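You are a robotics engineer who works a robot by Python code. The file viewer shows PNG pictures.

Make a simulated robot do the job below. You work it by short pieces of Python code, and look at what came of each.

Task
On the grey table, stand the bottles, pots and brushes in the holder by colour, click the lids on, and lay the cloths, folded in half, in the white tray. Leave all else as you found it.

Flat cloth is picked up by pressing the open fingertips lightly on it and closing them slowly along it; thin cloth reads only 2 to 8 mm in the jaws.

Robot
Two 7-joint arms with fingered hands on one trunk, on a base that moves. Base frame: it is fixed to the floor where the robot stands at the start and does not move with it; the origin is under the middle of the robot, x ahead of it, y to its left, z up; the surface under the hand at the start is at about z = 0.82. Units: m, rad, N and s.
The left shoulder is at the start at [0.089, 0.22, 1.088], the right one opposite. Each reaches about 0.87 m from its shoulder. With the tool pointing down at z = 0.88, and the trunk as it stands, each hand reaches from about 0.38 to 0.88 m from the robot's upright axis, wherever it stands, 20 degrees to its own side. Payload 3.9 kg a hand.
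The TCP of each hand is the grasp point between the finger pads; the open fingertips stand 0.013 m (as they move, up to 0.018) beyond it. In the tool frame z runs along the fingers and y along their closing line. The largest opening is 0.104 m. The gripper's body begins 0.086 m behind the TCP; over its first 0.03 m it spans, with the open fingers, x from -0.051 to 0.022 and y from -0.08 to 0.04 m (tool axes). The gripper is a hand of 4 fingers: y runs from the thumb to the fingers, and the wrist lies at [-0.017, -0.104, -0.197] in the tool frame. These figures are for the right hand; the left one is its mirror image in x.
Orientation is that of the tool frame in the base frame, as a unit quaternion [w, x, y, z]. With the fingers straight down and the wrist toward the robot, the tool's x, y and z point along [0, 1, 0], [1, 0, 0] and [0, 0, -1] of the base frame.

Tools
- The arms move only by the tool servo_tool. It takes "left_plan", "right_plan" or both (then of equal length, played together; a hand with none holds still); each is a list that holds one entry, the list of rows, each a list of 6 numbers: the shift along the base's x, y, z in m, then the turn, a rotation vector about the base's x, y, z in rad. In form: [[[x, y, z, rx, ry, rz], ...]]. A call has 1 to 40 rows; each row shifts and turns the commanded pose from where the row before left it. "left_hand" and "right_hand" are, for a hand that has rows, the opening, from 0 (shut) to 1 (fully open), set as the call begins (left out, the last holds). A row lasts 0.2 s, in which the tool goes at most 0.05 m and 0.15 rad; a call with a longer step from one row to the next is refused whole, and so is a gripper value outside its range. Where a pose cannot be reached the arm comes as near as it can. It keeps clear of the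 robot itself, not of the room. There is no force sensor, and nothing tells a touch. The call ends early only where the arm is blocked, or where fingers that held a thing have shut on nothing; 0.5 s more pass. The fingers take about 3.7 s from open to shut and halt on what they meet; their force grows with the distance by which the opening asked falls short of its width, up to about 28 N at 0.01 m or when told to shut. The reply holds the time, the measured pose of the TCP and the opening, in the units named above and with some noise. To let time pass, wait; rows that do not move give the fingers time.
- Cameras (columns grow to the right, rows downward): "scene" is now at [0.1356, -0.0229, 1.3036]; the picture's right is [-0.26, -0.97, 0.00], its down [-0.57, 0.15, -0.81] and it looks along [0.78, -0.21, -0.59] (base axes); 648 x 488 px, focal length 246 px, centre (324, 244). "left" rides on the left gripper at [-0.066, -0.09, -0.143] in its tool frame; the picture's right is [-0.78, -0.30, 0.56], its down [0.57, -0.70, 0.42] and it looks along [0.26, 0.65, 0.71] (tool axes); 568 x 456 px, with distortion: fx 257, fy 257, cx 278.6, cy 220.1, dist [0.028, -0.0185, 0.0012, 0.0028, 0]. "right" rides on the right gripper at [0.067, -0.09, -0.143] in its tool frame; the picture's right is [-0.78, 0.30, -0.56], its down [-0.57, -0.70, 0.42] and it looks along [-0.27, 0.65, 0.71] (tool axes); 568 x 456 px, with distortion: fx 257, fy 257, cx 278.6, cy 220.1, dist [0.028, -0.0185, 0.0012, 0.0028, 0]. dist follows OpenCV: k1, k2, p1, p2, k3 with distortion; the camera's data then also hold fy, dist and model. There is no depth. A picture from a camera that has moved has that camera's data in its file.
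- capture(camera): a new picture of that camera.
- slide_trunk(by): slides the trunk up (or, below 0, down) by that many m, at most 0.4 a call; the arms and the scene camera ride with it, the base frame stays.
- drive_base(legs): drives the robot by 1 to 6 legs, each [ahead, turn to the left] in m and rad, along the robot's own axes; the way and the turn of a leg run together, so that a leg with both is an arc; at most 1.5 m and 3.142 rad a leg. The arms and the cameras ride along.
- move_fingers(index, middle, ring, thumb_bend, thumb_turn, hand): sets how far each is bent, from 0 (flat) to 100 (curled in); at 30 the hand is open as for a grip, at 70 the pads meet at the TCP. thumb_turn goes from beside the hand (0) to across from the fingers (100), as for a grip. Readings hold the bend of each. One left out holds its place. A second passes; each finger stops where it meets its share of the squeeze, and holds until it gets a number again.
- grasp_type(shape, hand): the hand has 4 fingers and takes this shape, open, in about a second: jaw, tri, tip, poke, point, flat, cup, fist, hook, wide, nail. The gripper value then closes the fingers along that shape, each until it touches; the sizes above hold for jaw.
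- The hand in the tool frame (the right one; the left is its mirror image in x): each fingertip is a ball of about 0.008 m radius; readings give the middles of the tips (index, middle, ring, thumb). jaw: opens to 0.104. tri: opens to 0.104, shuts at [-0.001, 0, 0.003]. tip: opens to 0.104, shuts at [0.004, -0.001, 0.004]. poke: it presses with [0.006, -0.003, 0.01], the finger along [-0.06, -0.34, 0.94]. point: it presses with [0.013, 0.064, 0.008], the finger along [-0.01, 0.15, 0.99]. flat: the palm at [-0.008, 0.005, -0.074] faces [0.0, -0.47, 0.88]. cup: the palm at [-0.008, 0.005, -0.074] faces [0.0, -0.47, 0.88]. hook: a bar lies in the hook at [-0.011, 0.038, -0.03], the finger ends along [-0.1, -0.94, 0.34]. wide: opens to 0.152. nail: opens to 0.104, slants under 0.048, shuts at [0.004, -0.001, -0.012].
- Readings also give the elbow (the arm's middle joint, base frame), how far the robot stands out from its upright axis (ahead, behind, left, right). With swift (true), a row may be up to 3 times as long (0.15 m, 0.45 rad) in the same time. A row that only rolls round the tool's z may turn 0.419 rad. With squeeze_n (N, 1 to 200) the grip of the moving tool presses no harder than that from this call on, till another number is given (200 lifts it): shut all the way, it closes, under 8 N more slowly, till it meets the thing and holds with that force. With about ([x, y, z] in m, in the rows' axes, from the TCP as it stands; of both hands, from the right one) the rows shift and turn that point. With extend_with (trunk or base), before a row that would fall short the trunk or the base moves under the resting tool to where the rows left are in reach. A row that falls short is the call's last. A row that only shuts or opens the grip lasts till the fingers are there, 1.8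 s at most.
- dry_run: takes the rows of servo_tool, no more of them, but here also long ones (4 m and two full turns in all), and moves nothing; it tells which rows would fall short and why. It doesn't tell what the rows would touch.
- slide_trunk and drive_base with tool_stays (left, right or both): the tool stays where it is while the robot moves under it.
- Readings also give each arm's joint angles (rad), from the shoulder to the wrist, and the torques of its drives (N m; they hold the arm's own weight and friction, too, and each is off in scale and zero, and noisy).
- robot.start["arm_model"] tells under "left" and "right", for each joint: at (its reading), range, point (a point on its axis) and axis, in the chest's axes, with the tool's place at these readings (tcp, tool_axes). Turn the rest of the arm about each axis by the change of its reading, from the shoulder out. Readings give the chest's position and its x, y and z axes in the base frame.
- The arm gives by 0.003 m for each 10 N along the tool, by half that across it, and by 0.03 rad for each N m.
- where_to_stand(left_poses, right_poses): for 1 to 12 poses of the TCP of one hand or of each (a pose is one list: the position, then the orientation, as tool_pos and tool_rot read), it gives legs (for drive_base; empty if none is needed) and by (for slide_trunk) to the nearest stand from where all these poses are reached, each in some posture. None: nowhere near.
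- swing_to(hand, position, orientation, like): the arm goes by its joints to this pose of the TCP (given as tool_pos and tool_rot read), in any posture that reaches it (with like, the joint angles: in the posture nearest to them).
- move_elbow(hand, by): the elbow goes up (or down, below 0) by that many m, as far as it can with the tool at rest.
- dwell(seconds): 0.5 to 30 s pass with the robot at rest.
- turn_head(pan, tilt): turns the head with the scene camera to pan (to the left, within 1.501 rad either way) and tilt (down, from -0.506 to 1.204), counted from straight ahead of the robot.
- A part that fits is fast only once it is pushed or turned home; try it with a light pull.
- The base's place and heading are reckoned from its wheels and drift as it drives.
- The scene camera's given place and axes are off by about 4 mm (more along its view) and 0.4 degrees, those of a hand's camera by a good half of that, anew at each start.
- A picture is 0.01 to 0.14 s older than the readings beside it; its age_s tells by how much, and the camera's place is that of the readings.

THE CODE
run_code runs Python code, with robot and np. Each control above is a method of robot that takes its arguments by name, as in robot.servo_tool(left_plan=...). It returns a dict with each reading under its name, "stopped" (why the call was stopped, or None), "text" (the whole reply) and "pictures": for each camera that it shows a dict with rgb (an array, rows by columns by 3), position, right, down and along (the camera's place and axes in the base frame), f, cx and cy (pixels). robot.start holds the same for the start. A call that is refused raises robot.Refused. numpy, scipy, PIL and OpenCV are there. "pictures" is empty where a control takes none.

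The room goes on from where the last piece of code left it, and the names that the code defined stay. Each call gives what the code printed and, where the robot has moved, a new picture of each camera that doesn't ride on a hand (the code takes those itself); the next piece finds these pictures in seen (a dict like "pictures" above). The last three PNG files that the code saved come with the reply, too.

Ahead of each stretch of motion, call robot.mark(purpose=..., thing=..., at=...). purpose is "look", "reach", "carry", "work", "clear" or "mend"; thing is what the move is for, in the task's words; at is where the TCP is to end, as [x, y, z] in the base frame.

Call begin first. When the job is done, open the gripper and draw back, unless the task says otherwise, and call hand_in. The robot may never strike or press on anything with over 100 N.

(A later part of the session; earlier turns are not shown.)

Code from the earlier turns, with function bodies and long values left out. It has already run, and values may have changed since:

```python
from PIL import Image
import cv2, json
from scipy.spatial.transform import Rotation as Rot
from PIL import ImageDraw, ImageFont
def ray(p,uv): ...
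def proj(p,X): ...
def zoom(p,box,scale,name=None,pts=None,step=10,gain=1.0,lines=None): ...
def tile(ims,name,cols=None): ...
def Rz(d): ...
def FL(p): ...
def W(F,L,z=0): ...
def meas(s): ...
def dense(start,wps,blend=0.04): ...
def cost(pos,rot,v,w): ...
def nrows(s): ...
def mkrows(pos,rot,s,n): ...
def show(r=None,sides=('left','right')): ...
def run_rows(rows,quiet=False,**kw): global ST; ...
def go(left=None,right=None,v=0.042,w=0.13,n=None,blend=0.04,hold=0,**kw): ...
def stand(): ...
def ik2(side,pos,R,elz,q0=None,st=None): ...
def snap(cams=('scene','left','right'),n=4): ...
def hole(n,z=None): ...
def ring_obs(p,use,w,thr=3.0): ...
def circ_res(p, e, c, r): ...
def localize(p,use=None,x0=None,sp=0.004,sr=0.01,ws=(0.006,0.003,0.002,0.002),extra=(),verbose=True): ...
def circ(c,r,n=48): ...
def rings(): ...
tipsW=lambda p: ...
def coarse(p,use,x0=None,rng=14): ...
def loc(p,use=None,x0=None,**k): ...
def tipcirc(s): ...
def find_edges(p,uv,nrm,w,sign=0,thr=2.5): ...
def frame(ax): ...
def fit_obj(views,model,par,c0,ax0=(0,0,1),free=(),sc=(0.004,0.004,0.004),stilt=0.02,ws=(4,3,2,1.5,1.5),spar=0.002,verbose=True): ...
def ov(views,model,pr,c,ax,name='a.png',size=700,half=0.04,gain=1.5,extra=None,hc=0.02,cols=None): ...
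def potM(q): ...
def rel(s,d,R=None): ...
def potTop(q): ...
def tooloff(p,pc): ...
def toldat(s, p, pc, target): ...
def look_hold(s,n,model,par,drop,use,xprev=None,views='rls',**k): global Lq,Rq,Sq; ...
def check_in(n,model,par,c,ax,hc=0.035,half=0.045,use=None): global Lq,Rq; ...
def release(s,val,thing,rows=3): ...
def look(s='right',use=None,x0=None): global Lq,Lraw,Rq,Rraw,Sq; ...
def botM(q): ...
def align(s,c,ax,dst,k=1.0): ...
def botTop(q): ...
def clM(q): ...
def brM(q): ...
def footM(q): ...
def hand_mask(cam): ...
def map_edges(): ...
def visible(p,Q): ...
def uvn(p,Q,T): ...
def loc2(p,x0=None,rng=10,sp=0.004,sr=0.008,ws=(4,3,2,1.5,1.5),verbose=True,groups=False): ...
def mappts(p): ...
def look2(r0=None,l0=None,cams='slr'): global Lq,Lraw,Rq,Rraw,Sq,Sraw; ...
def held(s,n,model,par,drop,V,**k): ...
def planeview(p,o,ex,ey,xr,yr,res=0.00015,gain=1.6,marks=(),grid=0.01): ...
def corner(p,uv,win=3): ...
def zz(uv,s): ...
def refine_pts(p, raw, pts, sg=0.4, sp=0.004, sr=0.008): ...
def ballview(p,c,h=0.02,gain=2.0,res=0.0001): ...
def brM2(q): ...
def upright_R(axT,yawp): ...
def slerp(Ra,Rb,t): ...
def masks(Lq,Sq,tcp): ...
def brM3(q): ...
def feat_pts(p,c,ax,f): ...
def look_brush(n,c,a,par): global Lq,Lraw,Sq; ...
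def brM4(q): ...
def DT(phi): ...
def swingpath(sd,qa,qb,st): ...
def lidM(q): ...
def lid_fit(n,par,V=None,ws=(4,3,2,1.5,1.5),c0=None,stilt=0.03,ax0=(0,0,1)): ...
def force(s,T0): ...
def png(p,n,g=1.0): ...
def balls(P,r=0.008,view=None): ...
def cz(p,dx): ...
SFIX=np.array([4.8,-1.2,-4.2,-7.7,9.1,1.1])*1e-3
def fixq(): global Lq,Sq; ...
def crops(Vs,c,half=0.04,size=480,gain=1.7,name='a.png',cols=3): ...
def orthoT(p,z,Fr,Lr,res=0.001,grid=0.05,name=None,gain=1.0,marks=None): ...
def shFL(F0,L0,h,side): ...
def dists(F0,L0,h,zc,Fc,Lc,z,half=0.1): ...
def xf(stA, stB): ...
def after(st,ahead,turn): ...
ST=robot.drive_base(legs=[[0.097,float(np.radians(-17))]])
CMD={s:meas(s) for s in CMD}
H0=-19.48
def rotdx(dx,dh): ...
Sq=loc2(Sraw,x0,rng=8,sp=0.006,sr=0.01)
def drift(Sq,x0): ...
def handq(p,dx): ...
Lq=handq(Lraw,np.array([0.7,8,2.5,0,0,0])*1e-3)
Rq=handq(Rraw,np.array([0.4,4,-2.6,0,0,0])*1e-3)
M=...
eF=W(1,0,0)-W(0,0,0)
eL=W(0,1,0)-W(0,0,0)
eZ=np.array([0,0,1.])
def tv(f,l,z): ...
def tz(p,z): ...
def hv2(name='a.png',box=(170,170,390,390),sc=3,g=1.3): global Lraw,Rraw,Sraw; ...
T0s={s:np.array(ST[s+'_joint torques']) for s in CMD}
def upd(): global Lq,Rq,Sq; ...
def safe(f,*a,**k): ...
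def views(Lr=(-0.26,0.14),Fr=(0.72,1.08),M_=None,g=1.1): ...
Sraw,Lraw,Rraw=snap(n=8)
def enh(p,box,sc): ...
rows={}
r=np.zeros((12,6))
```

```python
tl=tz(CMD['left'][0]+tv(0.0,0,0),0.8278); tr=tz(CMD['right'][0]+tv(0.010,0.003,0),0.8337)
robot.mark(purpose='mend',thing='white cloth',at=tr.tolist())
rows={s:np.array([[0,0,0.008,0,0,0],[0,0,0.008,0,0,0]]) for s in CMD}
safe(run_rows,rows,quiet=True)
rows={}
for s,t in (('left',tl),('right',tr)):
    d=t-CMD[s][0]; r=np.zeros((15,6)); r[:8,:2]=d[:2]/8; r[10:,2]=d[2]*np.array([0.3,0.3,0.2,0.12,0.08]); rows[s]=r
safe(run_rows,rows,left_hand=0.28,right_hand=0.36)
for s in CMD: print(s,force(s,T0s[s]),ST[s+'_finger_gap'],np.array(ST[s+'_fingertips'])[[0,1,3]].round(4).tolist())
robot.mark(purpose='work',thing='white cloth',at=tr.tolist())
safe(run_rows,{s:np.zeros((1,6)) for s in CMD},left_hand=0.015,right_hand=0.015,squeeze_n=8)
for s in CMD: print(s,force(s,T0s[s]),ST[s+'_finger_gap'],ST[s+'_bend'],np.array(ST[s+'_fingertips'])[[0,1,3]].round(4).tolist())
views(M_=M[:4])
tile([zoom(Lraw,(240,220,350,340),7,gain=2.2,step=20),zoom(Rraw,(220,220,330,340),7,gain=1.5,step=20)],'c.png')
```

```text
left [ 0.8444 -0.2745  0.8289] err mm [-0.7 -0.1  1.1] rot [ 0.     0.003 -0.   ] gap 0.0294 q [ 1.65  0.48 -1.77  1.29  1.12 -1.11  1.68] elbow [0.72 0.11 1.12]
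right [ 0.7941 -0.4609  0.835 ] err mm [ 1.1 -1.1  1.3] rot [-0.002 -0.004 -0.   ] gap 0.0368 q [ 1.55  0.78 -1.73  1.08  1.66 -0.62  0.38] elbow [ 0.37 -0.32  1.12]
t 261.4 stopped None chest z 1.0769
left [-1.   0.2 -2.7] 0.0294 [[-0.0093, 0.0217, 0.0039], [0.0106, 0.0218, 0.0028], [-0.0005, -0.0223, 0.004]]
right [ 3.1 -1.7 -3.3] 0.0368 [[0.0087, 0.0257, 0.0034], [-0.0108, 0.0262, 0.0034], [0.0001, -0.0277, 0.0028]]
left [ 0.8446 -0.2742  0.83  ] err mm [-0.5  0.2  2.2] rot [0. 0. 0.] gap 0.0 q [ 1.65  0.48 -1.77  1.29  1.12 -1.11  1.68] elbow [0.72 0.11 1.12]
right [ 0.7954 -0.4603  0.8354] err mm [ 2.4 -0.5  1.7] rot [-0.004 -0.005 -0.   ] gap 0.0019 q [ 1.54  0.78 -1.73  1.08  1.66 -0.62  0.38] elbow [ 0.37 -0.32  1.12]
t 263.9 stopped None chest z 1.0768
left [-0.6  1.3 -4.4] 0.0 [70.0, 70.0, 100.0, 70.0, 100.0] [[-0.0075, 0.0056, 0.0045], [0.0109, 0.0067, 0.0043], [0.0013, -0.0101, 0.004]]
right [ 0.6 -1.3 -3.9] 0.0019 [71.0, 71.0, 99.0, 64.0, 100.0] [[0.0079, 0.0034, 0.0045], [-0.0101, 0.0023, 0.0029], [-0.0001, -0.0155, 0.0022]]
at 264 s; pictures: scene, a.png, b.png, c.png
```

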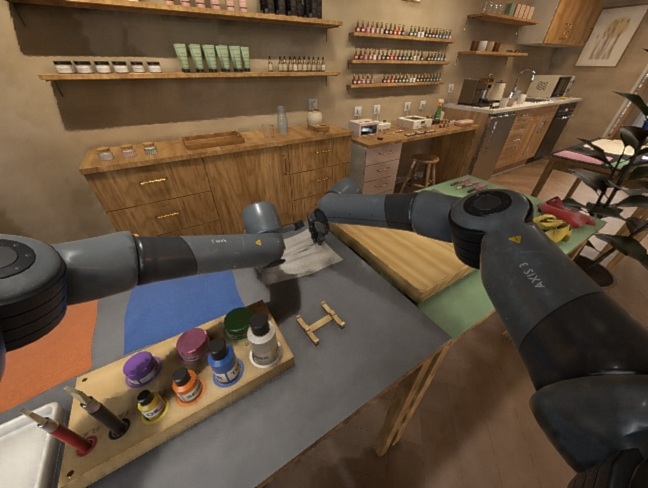

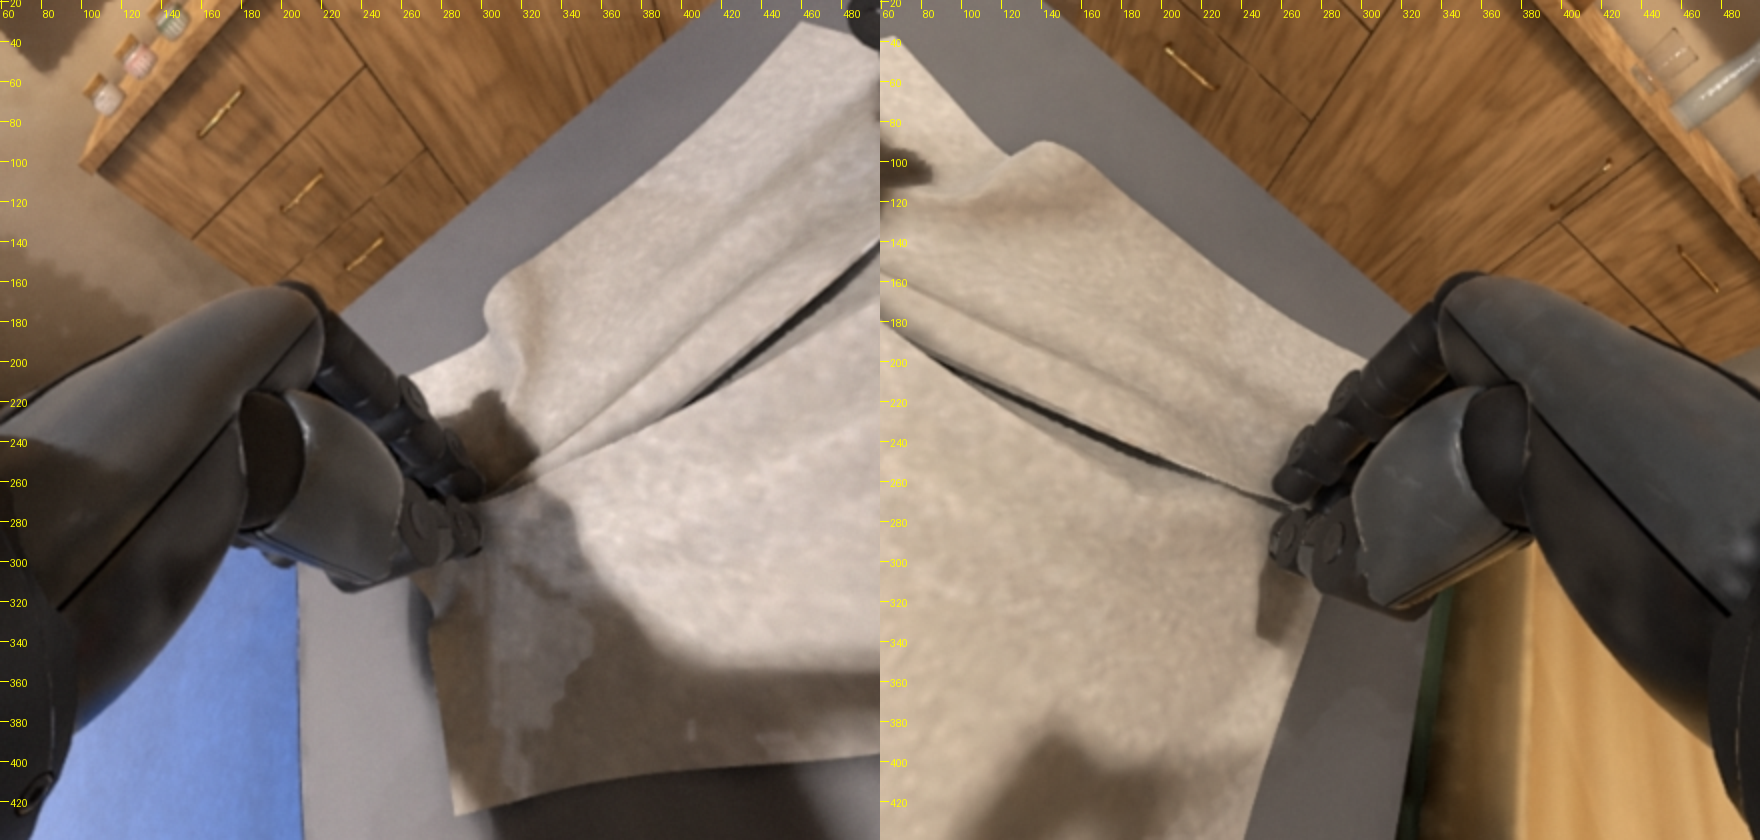

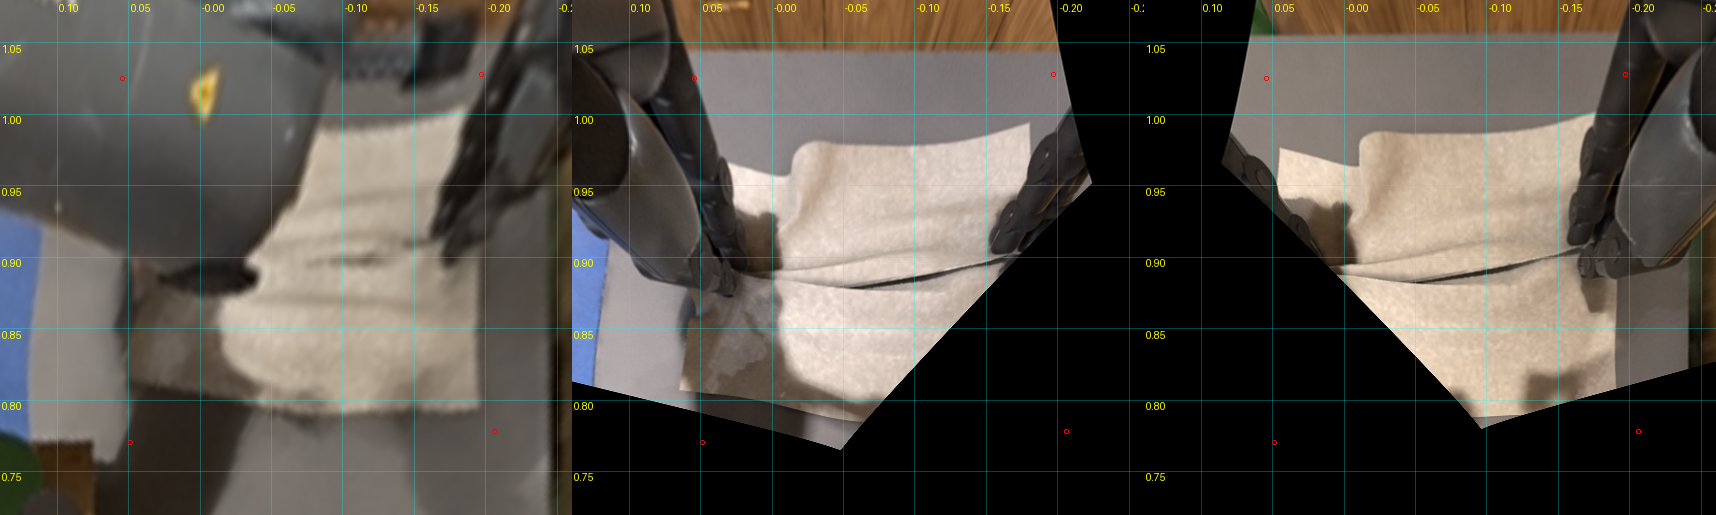

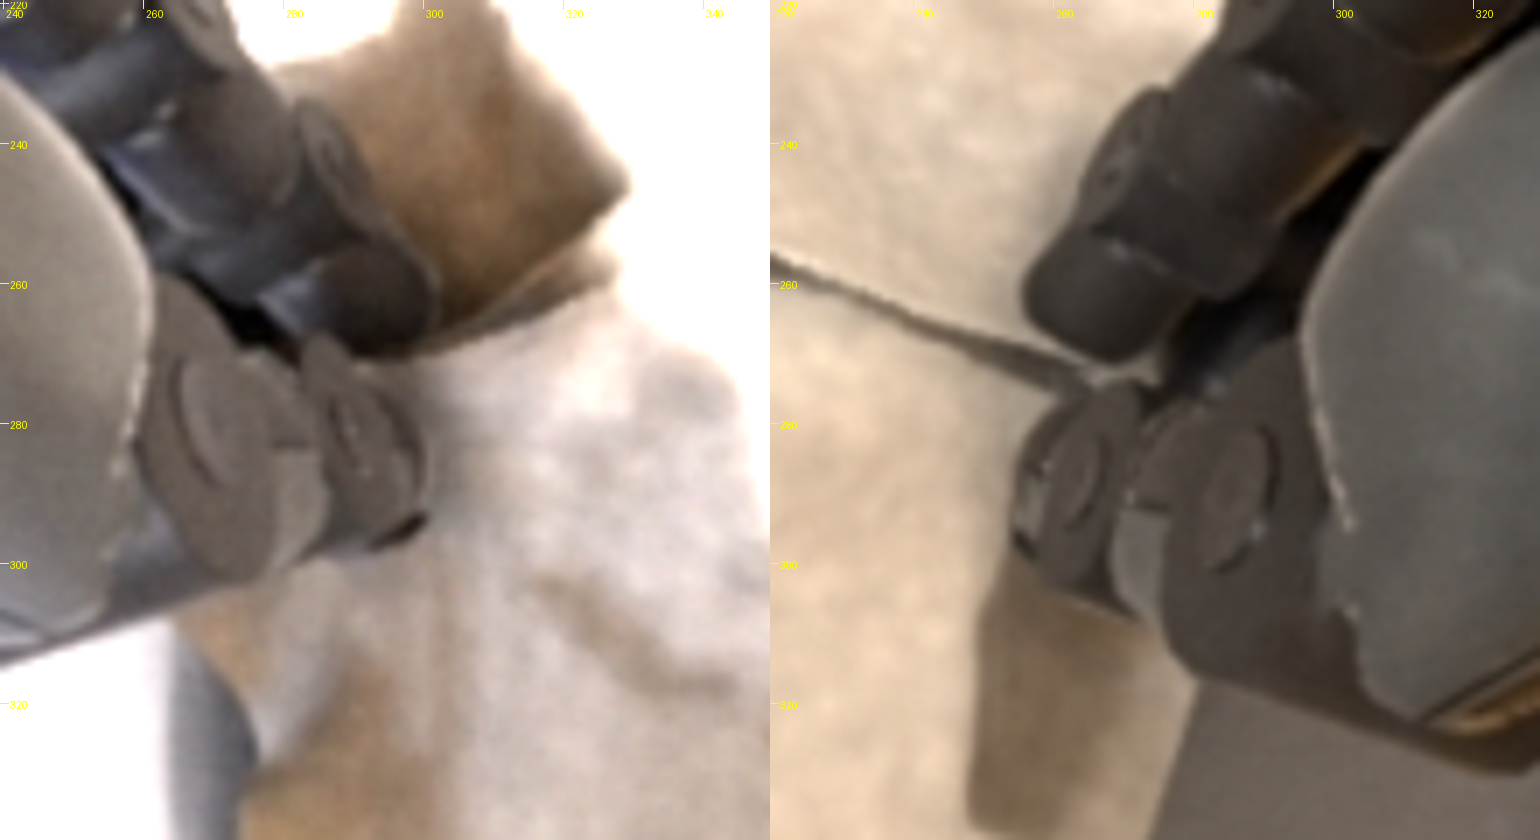

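```python
robot.mark(purpose='work',thing='white cloth',at=(CMD['right'][0]+[0,0,0.035]).tolist())
safe(run_rows,{s:np.array([[0,0,z,0,0,0] for z in (0.002,0.003,0.004,0.005,0.006,0.007,0.008)]) for s in CMD})
for s in CMD: print(s,force(s,T0s[s]),ST[s+'_finger_gap'],ST[s+'_bend'],np.array(ST[s+'_fingertips'])[[0,1,3]].round(4).tolist())
views(M_=M[:4])
tile([zoom(Lraw,(240,220,350,340),7,gain=2.2,step=20),zoom(Rraw,(220,220,330,340),7,gain=1.5,step=20)],'c.png')
```

```text
left [ 0.8451 -0.2746  0.8617] err mm [ 0.  -0.2 -1.1] rot [0.002 0.004 0.003] gap 0.0 q [ 1.7   0.51 -1.75  1.32  1.17 -1.14  1.65] elbow [0.72 0.12 1.14]
right [ 0.7947 -0.4607  0.8666] err mm [ 1.7 -0.9 -2.1] rot [0. 0. 0.] gap 0.0013 q [ 1.6   0.81 -1.73  1.11  1.69 -0.67  0.36] elbow [ 0.37 -0.32  1.13]
t 265.9 stopped None chest z 1.0771
left [-1.   3.   2.3] 0.0 [70.0, 71.0, 100.0, 70.0, 100.0] [[-0.0075, 0.0056, 0.0045], [0.011, 0.005, 0.0041], [0.002, -0.0094, 0.0024]]
right [ 3.6 -3.   0.4] 0.0013 [71.0, 72.0, 100.0, 65.0, 100.0] [[0.007, 0.0016, 0.004], [-0.0099, 0.0009, 0.0031], [-0.001, -0.0136, 0.0026]]
at 266 s; pictures: scene, a.png, b.png, c.png
```

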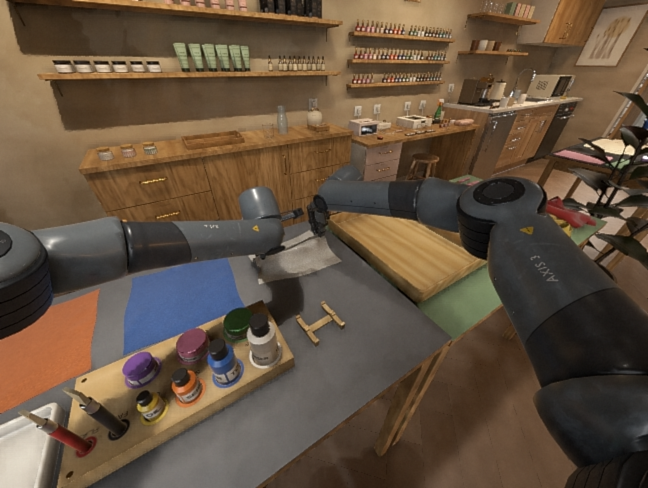

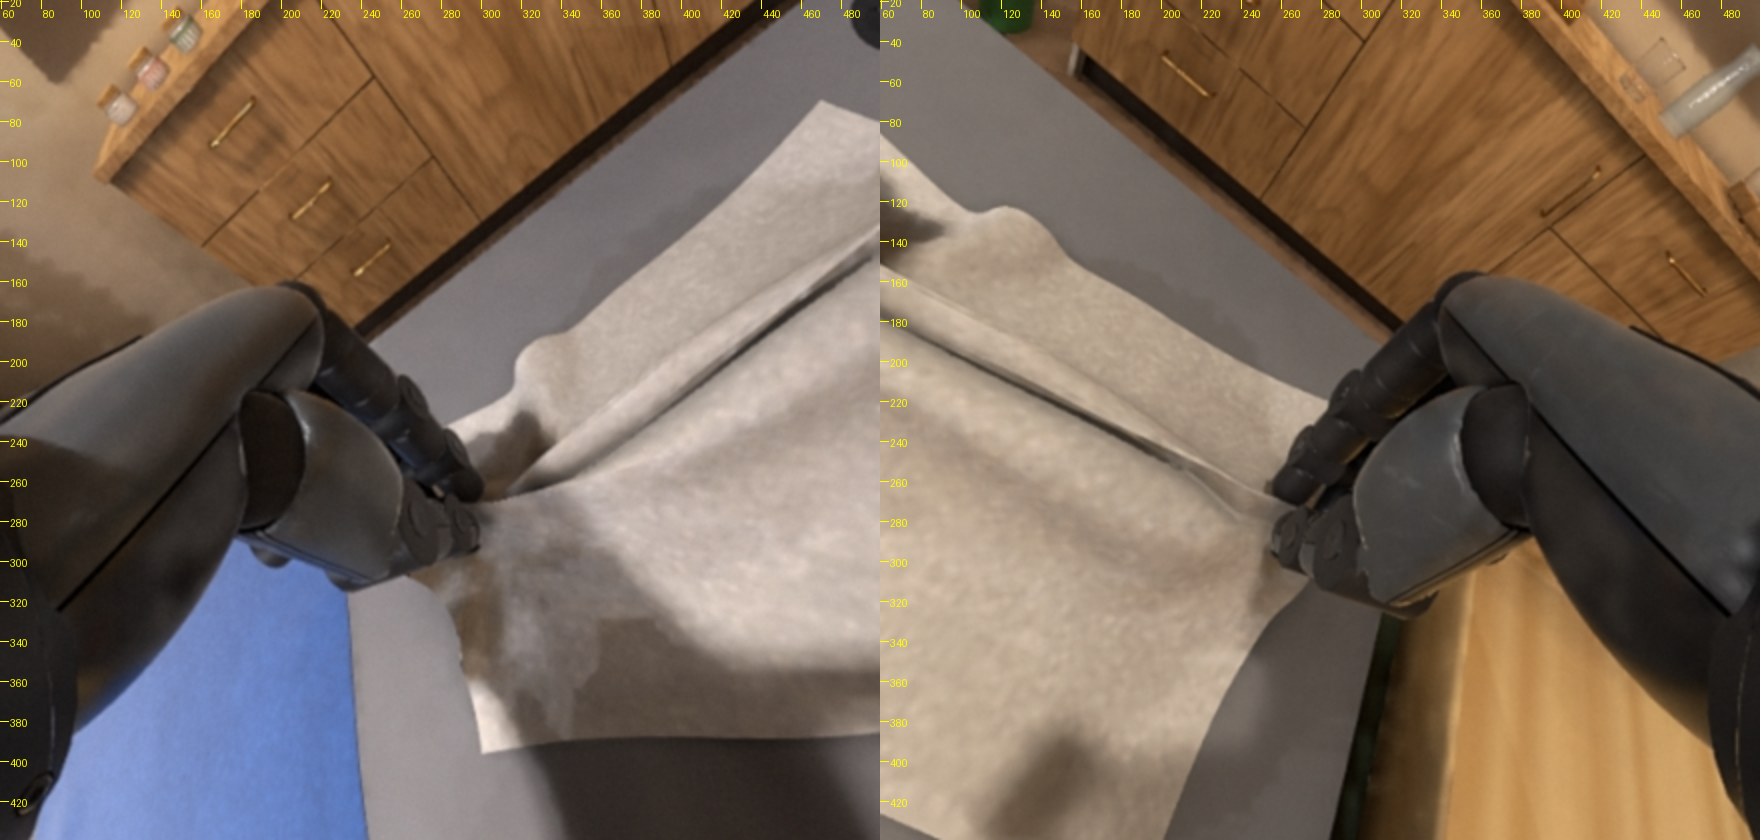

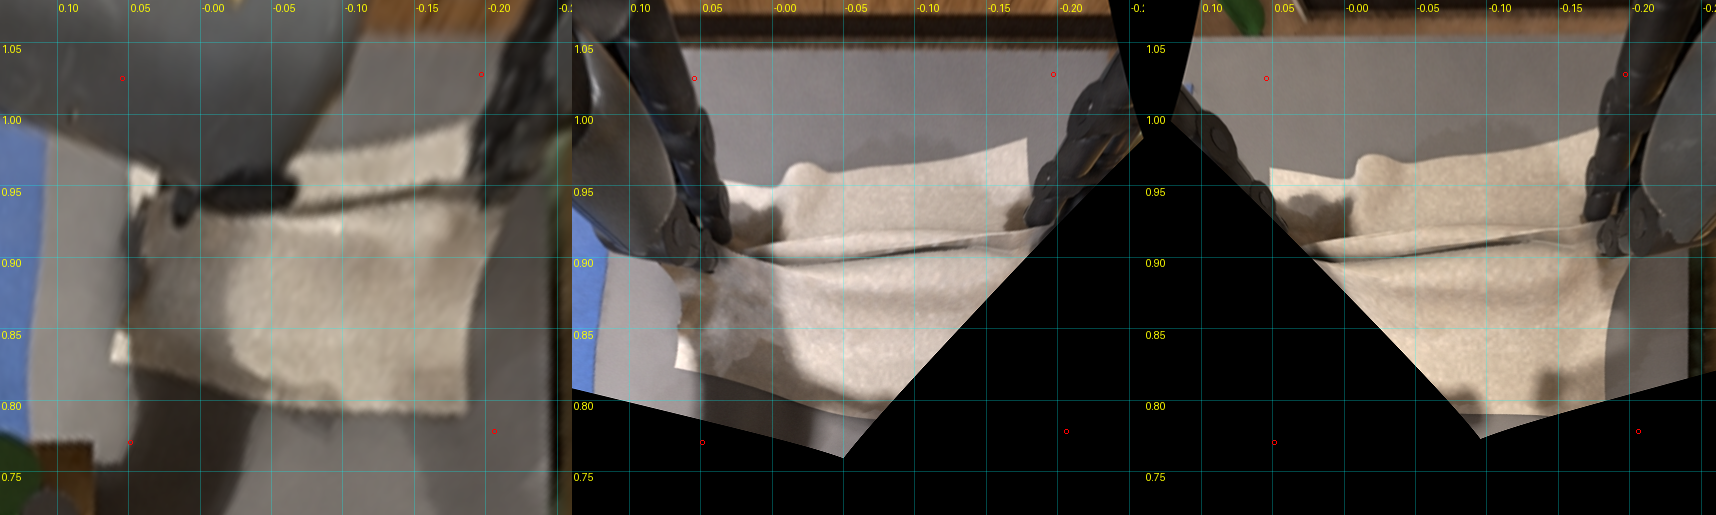

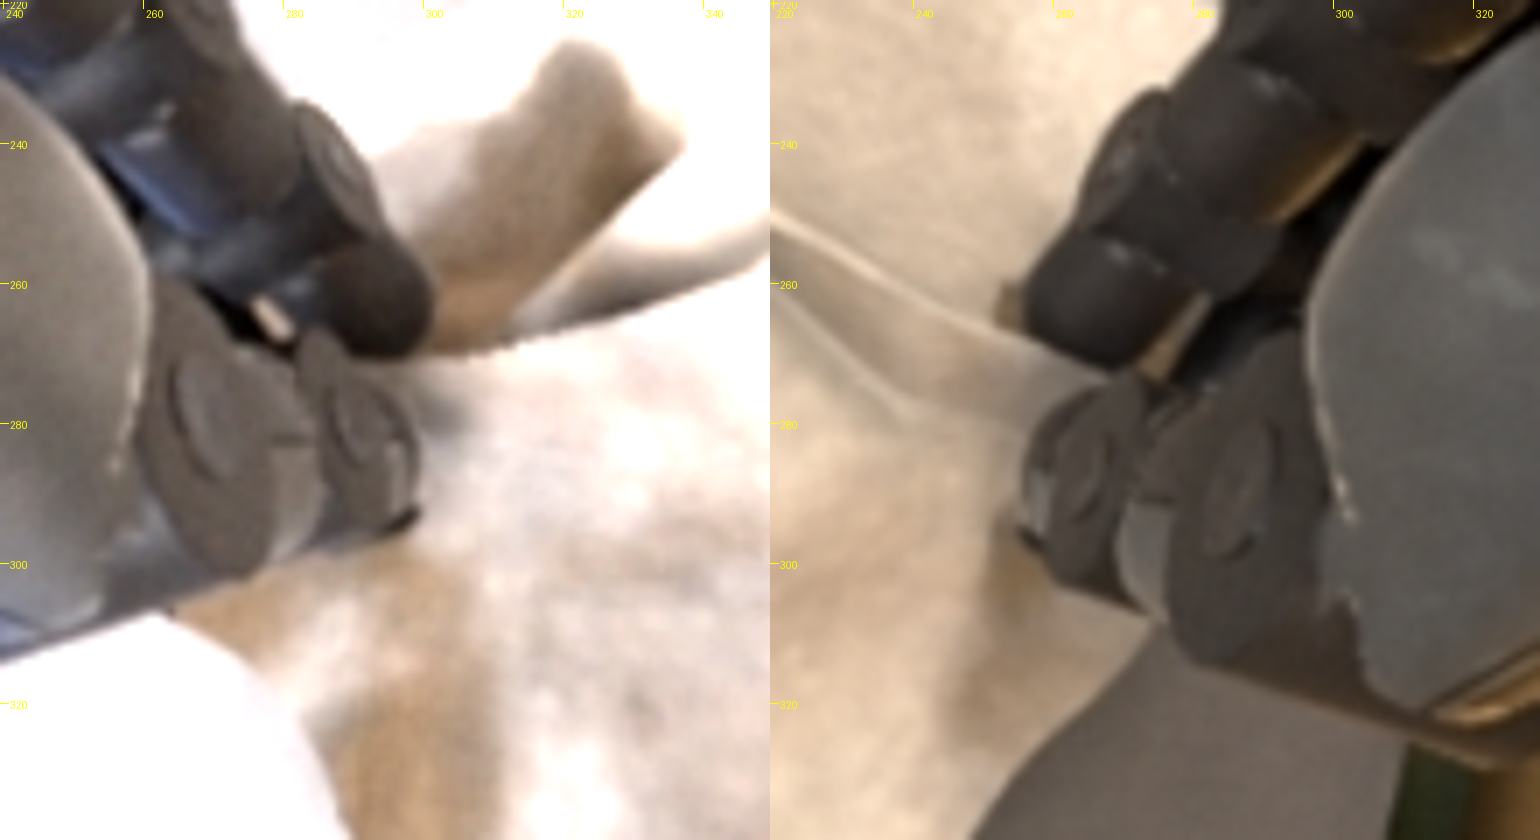

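```python
robot.mark(purpose='carry',thing='white cloth',at=(CMD['right'][0]+[0,0,0.125]).tolist())
safe(go,left=[rel('left',[0,0,0.125])],right=[rel('right',[0,0,0.125])],v=0.018)
for s in CMD: print(s,ST[s+'_finger_gap'],ST[s+'_bend'],np.array(ST[s+'_fingertips'])[[0,1,3]].round(4).tolist())
Sraw,Lraw,Rraw=snap(); upd()
tile([zoom(Lraw,(0,0,568,456),2,gain=1.1,step=40).resize((852,684)),zoom(Rraw,(0,0,568,456),2,gain=1.1,step=40).resize((852,684))],'a.png')
zoom(Sraw,(220,170,370,300),7,name='b.png',gain=1.5,step=10)
```

```text
left [ 0.8454 -0.2749  0.9871] err mm [ 0.3 -0.5 -0.7] rot [0.002 0.001 0.004] gap 0.0 q [ 1.86  0.57 -1.63  1.3   1.32 -1.3   1.49] elbow [0.71 0.12 1.19]
right [ 0.7944 -0.4608  0.9914] err mm [ 1.4 -1.  -2.3] rot [ 0.002  0.001 -0.003] gap 0.0013 q [ 1.76  0.84 -1.63  1.05  1.79 -0.9   0.27] elbow [ 0.36 -0.31  1.18]
t 268.1 stopped None chest z 1.0761
left 0.0 [70.0, 71.0, 100.0, 70.0, 100.0] [[-0.0075, 0.0056, 0.0045], [0.011, 0.005, 0.0041], [0.002, -0.0094, 0.0024]]
right 0.0013 [71.0, 72.0, 100.0, 65.0, 100.0] [[0.007, 0.0016, 0.004], [-0.0099, 0.0009, 0.0031], [-0.001, -0.0136, 0.0026]]
at 269 s; pictures: scene, a.png, b.png
```

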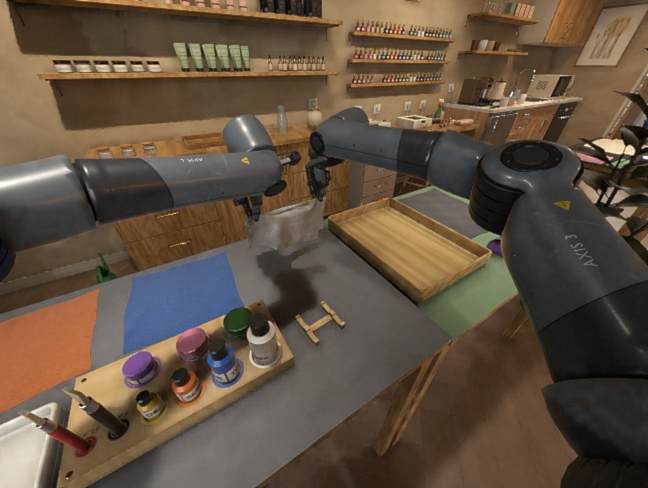

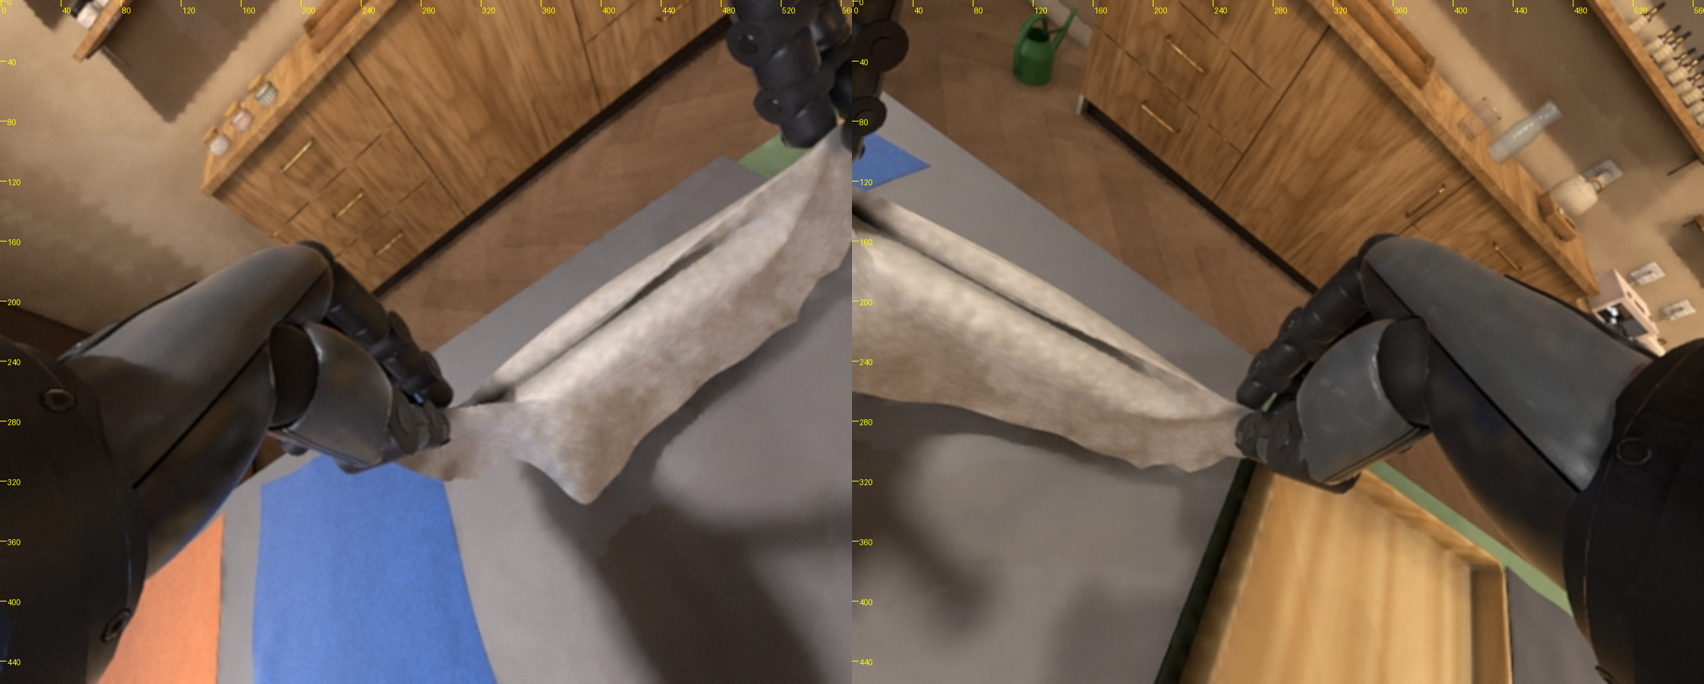

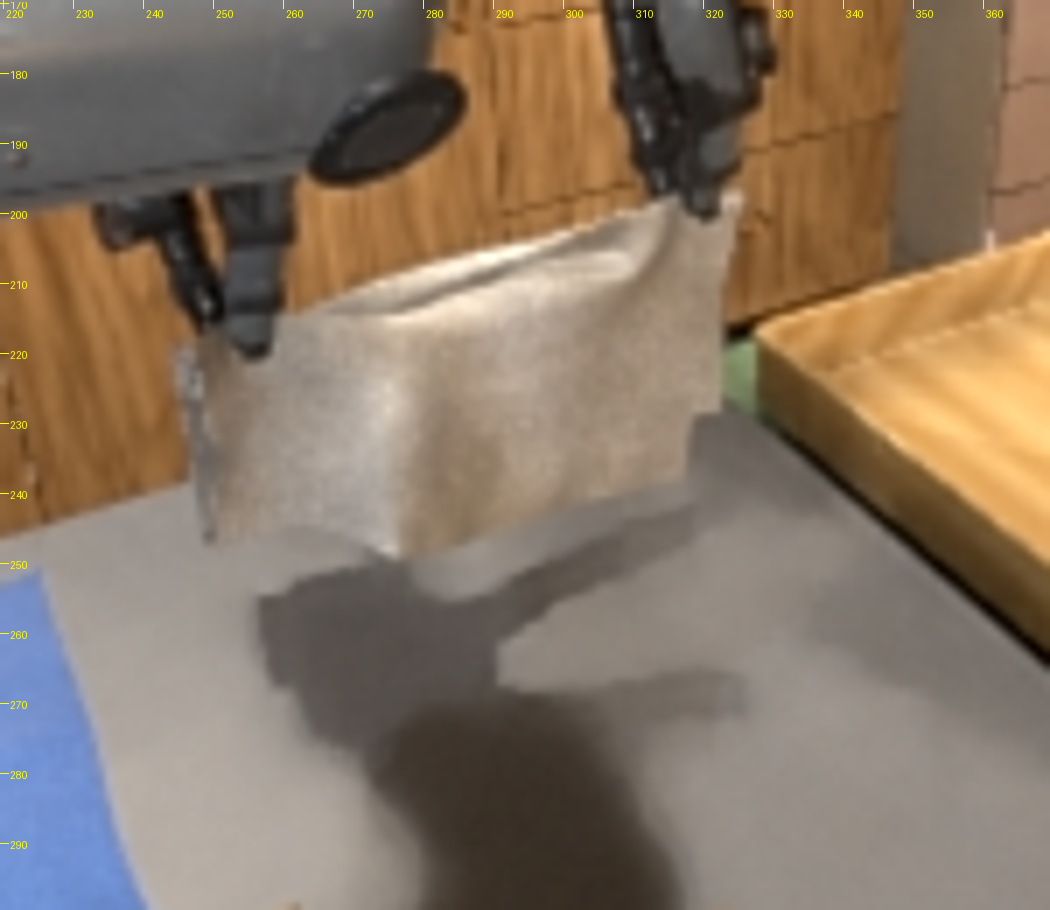

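```python
def onF(p,uv,F):
    d=ray(p,np.array(uv,float)); o=p['position']; t=(F-FL(o)[0])/(d@eF); P=o+t*d; return np.r_[FL(P),P[2]].round(4)
for s in CMD: print(s,FL(meas(s)[0]).round(4),meas(s)[0][2])
for nm,uv,F in (('near R',(318,238.5),0.895),('far R',(322.5,228.5),0.90),('near L',(249,247),0.888),('top R',(325,197),0.898),('top L',(245,219),0.888),('bulge',(277,249),0.86),('near mid',(300,242),0.885),('near l2',(262,245),0.888),('ridge',(290,206),0.9)):
    print(nm,onF(Sq,uv,F))
def vview(p,F,Lr,zr,res=0.0005,gain=1.3):
    Ls=np.arange(Lr[1],Lr[0],-res); zs=np.arange(zr[1],zr[0],-res); Lg,Zg=np.meshgrid(Ls,zs)
    P=W(F,0,0)+Lg.reshape(-1,1)*eL+Zg.reshape(-1,1)*eZ; uv=proj(p,P).reshape(Lg.shape+(2,)).astype(np.float32)
    im=cv2.remap(np.asarray(p['rgb']).astype(np.float32),uv[...,0],uv[...,1],cv2.INTER_CUBIC)
    I=Image.fromarray(np.clip(im*gain,0,255).astype(np.uint8)); d=ImageDraw.Draw(I,'RGBA')
    for z in np.arange(np.ceil(zr[0]/0.02)*0.02,zr[1],0.02): r=(zr[1]-z)/res; d.line([(0,r),(I.width,r)],fill=(0,255,255,60)); d.text((2,r),'%.2f'%z,fill=(255,255,0,255))
    for y in np.arange(np.ceil(Lr[0]/0.05)*0.05,Lr[1],0.05): c=(Lr[1]-y)/res; d.line([(c,0),(c,I.height)],fill=(0,255,255,60)); d.text((c+2,2),'%.2f'%y,fill=(255,255,0,255))
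    return I
Sraw=snap(('scene',),n=10)[0]; upd()
tile([vview(v,0.893,(-0.23,0.1),(0.82,1.02),res=0.0006,gain=1.4) for v in (Sq,Lq,Rq)],'a.png')
```

```text
left [0.8887 0.0209] 0.9871
right [ 0.9022 -0.1714] 0.9914
near R [ 0.895  -0.1652  0.8422]
far R [ 0.9    -0.1852  0.8713]
near L [0.888  0.0556 0.8982]
top R [ 0.898  -0.1916  0.9809]
top L [0.888  0.0511 0.9839]
bulge [ 0.86   -0.0119  0.883 ]
near mid [ 0.885  -0.0954  0.8604]
near l2 [0.888  0.0199 0.8912]
ridge [ 0.9    -0.0783  0.9804]
at 269 s; pictures: a.png
```

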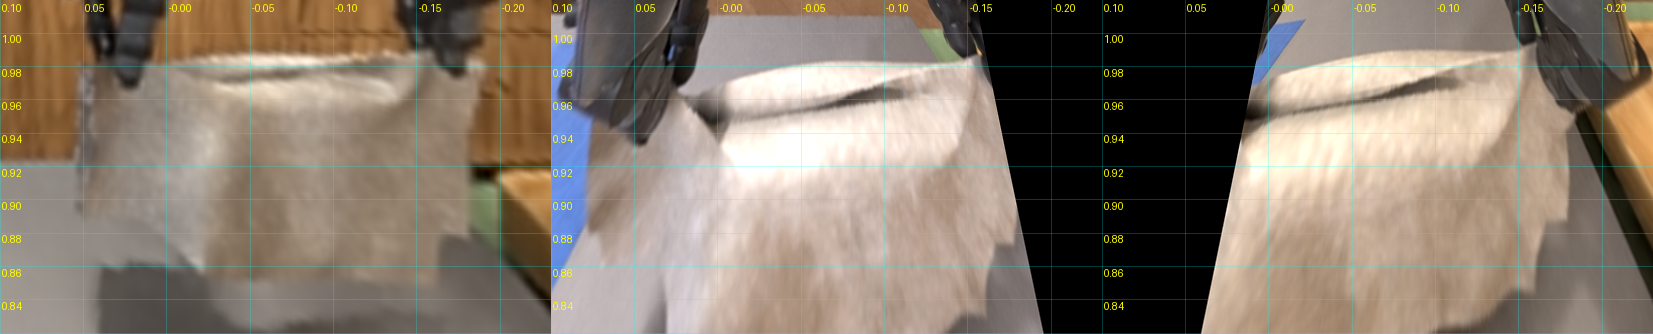

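```python
stB=after(stand(),0,41)
for s,L in (('left',0.695),('right',0.50)):
    qq=np.array(ST[s+'_joint angles'])
    for F,z in ((0.78,0.98),(0.66,0.915),(0.555,0.838)):
        q2,e,m,el=ik2(s,W(F,L,z),DT(0),1.15,q0=qq,st=stB); qq=q2; print(s,F,z,q2.round(2),round(e,4),round(m,2),FL(el).round(2),el[2].round(2))
robot.mark(purpose='carry',thing='white cloth',at=W(0.555,0.50,0.84).tolist())
ST=robot.drive_base(legs=[[0.0,float(np.radians(41))]]); print(ST['stopped'])
CMD={s:meas(s) for s in CMD}; show(); st=stand(); print(st,stB)
Sraw,Lraw,Rraw=snap(); png(Lraw,'l.png'); png(Rraw,'r.png')
```

```text
left 0.78 0.98 [ 1.52  1.13 -1.32  1.53  1.54 -0.98  0.36] 0.0 0.98 [0.32 0.73] 1.15
left 0.66 0.915 [ 1.35  1.54 -1.36  2.05  1.41 -0.8   0.53] 0.0 0.46 [0.21 0.75] 1.15
left 0.555 0.838 [ 0.86  1.82 -1.17  2.34  1.15 -0.58  0.62] 0.0 0.17 [0.12 0.74] 1.15
right 0.78 0.98 [ 1.66  0.65 -1.35  1.64  1.12 -1.64  1.73] 0.0 0.37 [0.66 0.13] 1.15
right 0.66 0.915 [ 1.69  0.6  -1.47  1.96  1.14 -1.69  2.12] 0.0 0.32 [0.65 0.15] 1.15
right 0.555 0.838 [ 1.76  0.4  -1.65  2.07  1.17 -1.65  2.48] 0.0 0.35 [0.63 0.2 ] 1.15
None
left [0.9844 0.2073 0.9867] err mm [0. 0. 0.] rot [0. 0. 0.] gap 0.0 q [ 1.85  0.57 -1.63  1.3   1.32 -1.3   1.49] elbow [0.62 0.42 1.19]
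right [1.0689 0.0343 0.991 ] err mm [0. 0. 0.] rot [0. 0. 0.] gap 0.001 q [ 1.75  0.85 -1.63  1.05  1.79 -0.9   0.27] elbow [ 0.65 -0.14  1.18]
t 271.4 stopped None chest z 1.0761
(0.2729, 0.1517, np.float64(4.646113515507366), 1.0761) (np.float64(0.2726), np.float64(0.152), np.float64(4.441813256475008), 1.0761)
at 272 s; pictures: scene, l.png, r.png
```

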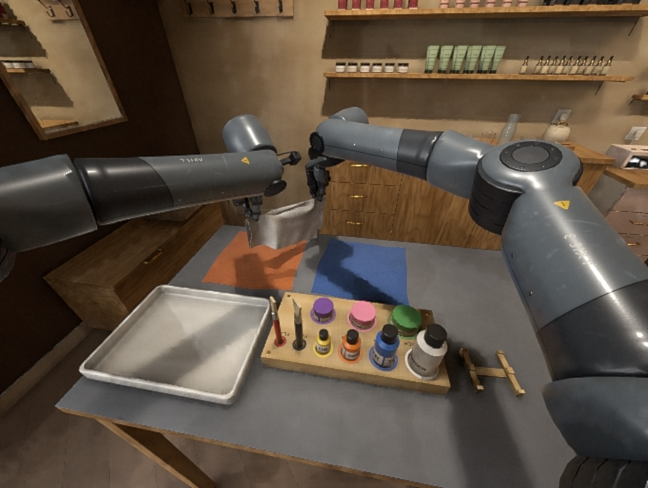

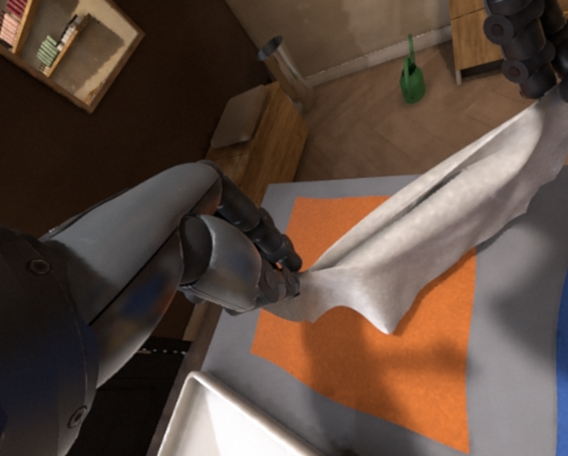

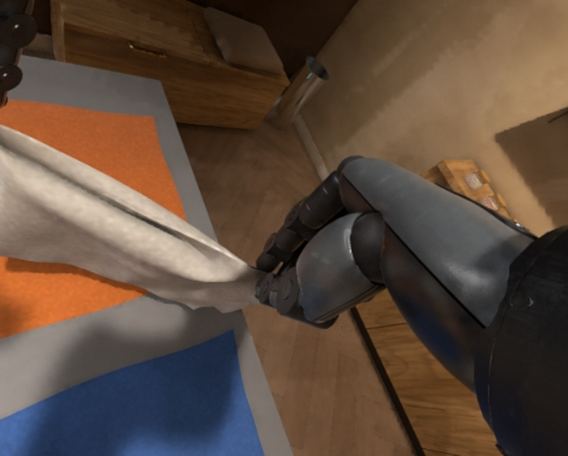

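```python
x0=rotdx(Sq['dx'],41.1); print((x0*1e3).round(1))
Sraw=snap(('scene',),n=8)[0]
Sq=loc2(Sraw,x0,rng=8,sp=0.006,sr=0.01)
SB=Sq['dx'].copy()
x00=rotdx(SFIX,st[2]-H0); DR,dth=drift(Sq,x00); print('drift at hands',DR(meas('left')[0]).round(4),DR(W(0.6,0.6,0.83)).round(4),dth)
orthoT(Sq,0.837,(0.44,0.80),(0.38,0.82),0.0005,name='a.png',gain=1.3)
orthoT(Sq,0.817,(0.44,0.80),(0.38,0.82),0.0005,name='b.png',gain=1.3)
orthoT(Sq,0.815,(0.72,1.08),(0.05,0.78),0.0005,name='c.png',gain=1.3)
```

```text
[  4.6  -0.8  -3.8 -11.8   2.4   2.4]
scene corr mm [ 7.8  2.5 -5.3] mrad [-12.8   7.2  -4. ] inl 334/357/358 med 0.19
drift at hands [ 0.0033 -0.0012  0.    ] [ 0.0041 -0.0001  0.    ] -0.005099591648789124
at 272 s; pictures: a.png, b.png, c.png
```

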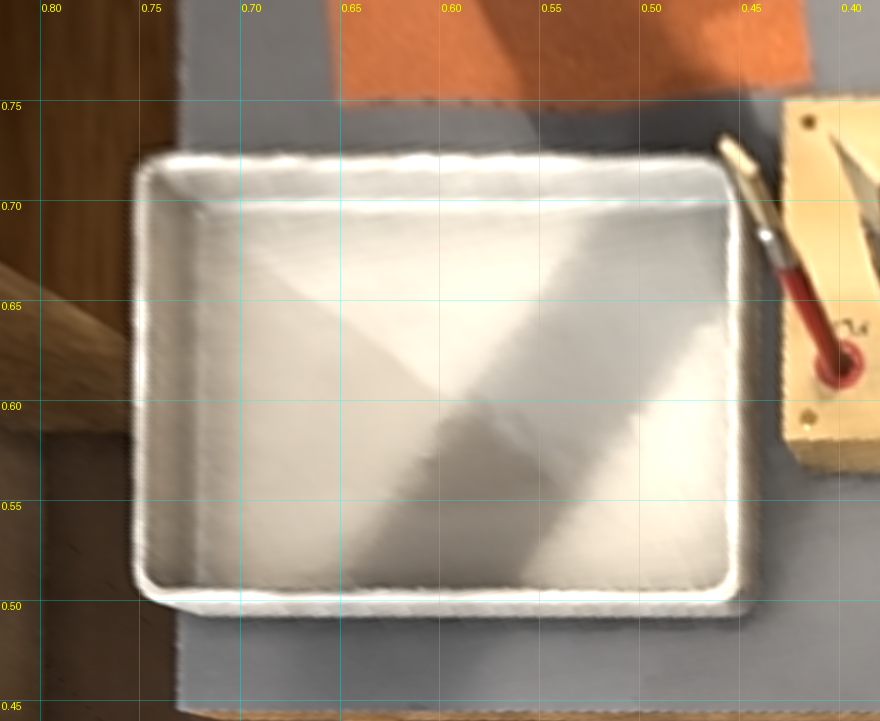

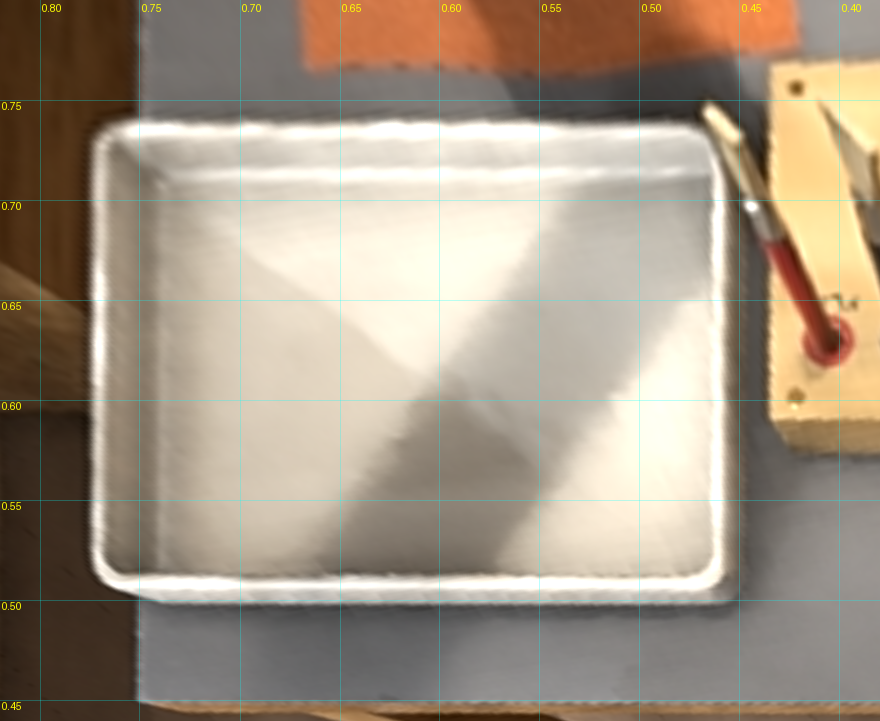

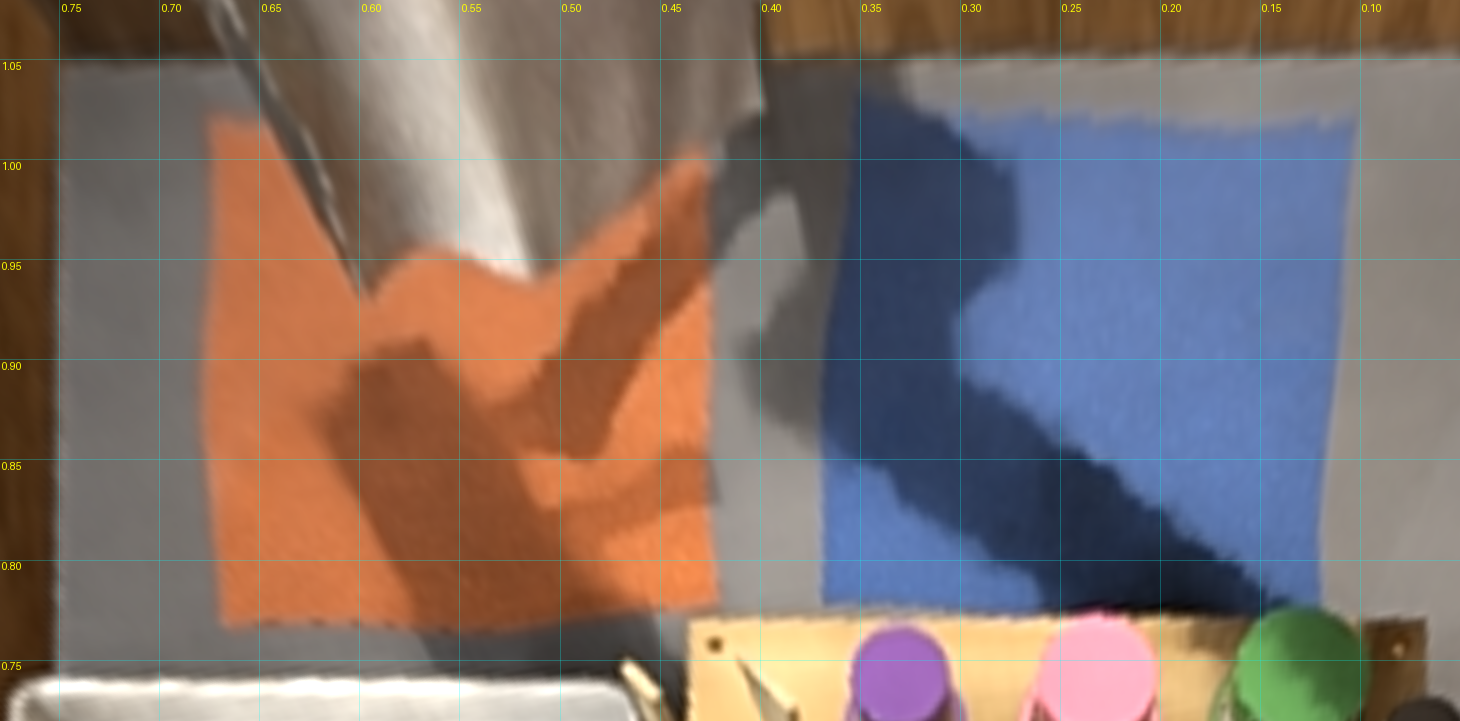

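```python
def pairframe():
    a,b=CMD['left'][0],CMD['right'][0]; d=a-b
    return (a+b)/2, np.degrees(np.arctan2(-(d@eF),d@eL))
def pairrows(wps,v=0.03,w=0.09,blend=0.03,n=None):
    # wps: (told midpoint, yaw of the line between the hands relative to the table[, pitch about that line])
    m,y0=pairframe()
    def Rp(x):
        R=Rz(x[1]-y0)
        if len(x)>2 and x[2]:
            axl=Rz(x[1])@eL; R=Rot.from_rotvec(axl*np.radians(x[2])).as_matrix()@R
        return R
    D_=dense((m,np.eye(3)),[(np.array(x[0]),Rp(x)) for x in wps],blend); C=cost(*D_,v,w)
    r=mkrows(*D_,C,n or nrows(C[-1])); out={}
    for s in CMD:
        off=CMD[s][0]-m; p=m.copy(); R=np.eye(3); prev=CMD[s][0]; rows=[]
        for x in r:
            p=p+x[:3]; R=Rot.from_rotvec(x[3:]).as_matrix()@R; q=p+R@off; rows.append(np.r_[q-prev,x[3:]]); prev=q
        out[s]=np.array(rows)
    return out
def dryrows(rows):
    r=robot.dry_run(**{s+'_plan':[np.round(x,6).tolist()] for s,x in rows.items()}); print(len(rows['left']),'rows:',r['text'])
m,y0=pairframe(); print(FL(m),m[2],y0,np.linalg.norm(CMD['left'][0]-CMD['right'][0]))
def WB(F,L,z): P=W(F,L,z); return P-DR(P)
wp1=[(WB(0.86,0.56,0.985),14),(WB(0.77,0.593,0.975),0)]
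wp2=[(WB(0.66,0.593,0.92),0),(WB(0.575,0.593,0.857),0),(WB(0.553,0.593,0.842),0)]
dryrows(pairrows(wp1+wp2))
```

```text
[0.92855165 0.45430683] 0.98885 45.3927288594876 0.19258177483863834
20 rows: every row is in reach
left fingertips at the last pose, as now bent (base frame): [[0.748, 0.459, 0.836], [0.755, 0.476, 0.836], [0.753, 0.497, 0.904], [0.738, 0.473, 0.837]]
right fingertips at the last pose, as now bent (base frame): [[0.687, 0.291, 0.84], [0.679, 0.275, 0.841], [0.666, 0.26, 0.909], [0.669, 0.291, 0.842]]
at 272 s; pictures: scene
```

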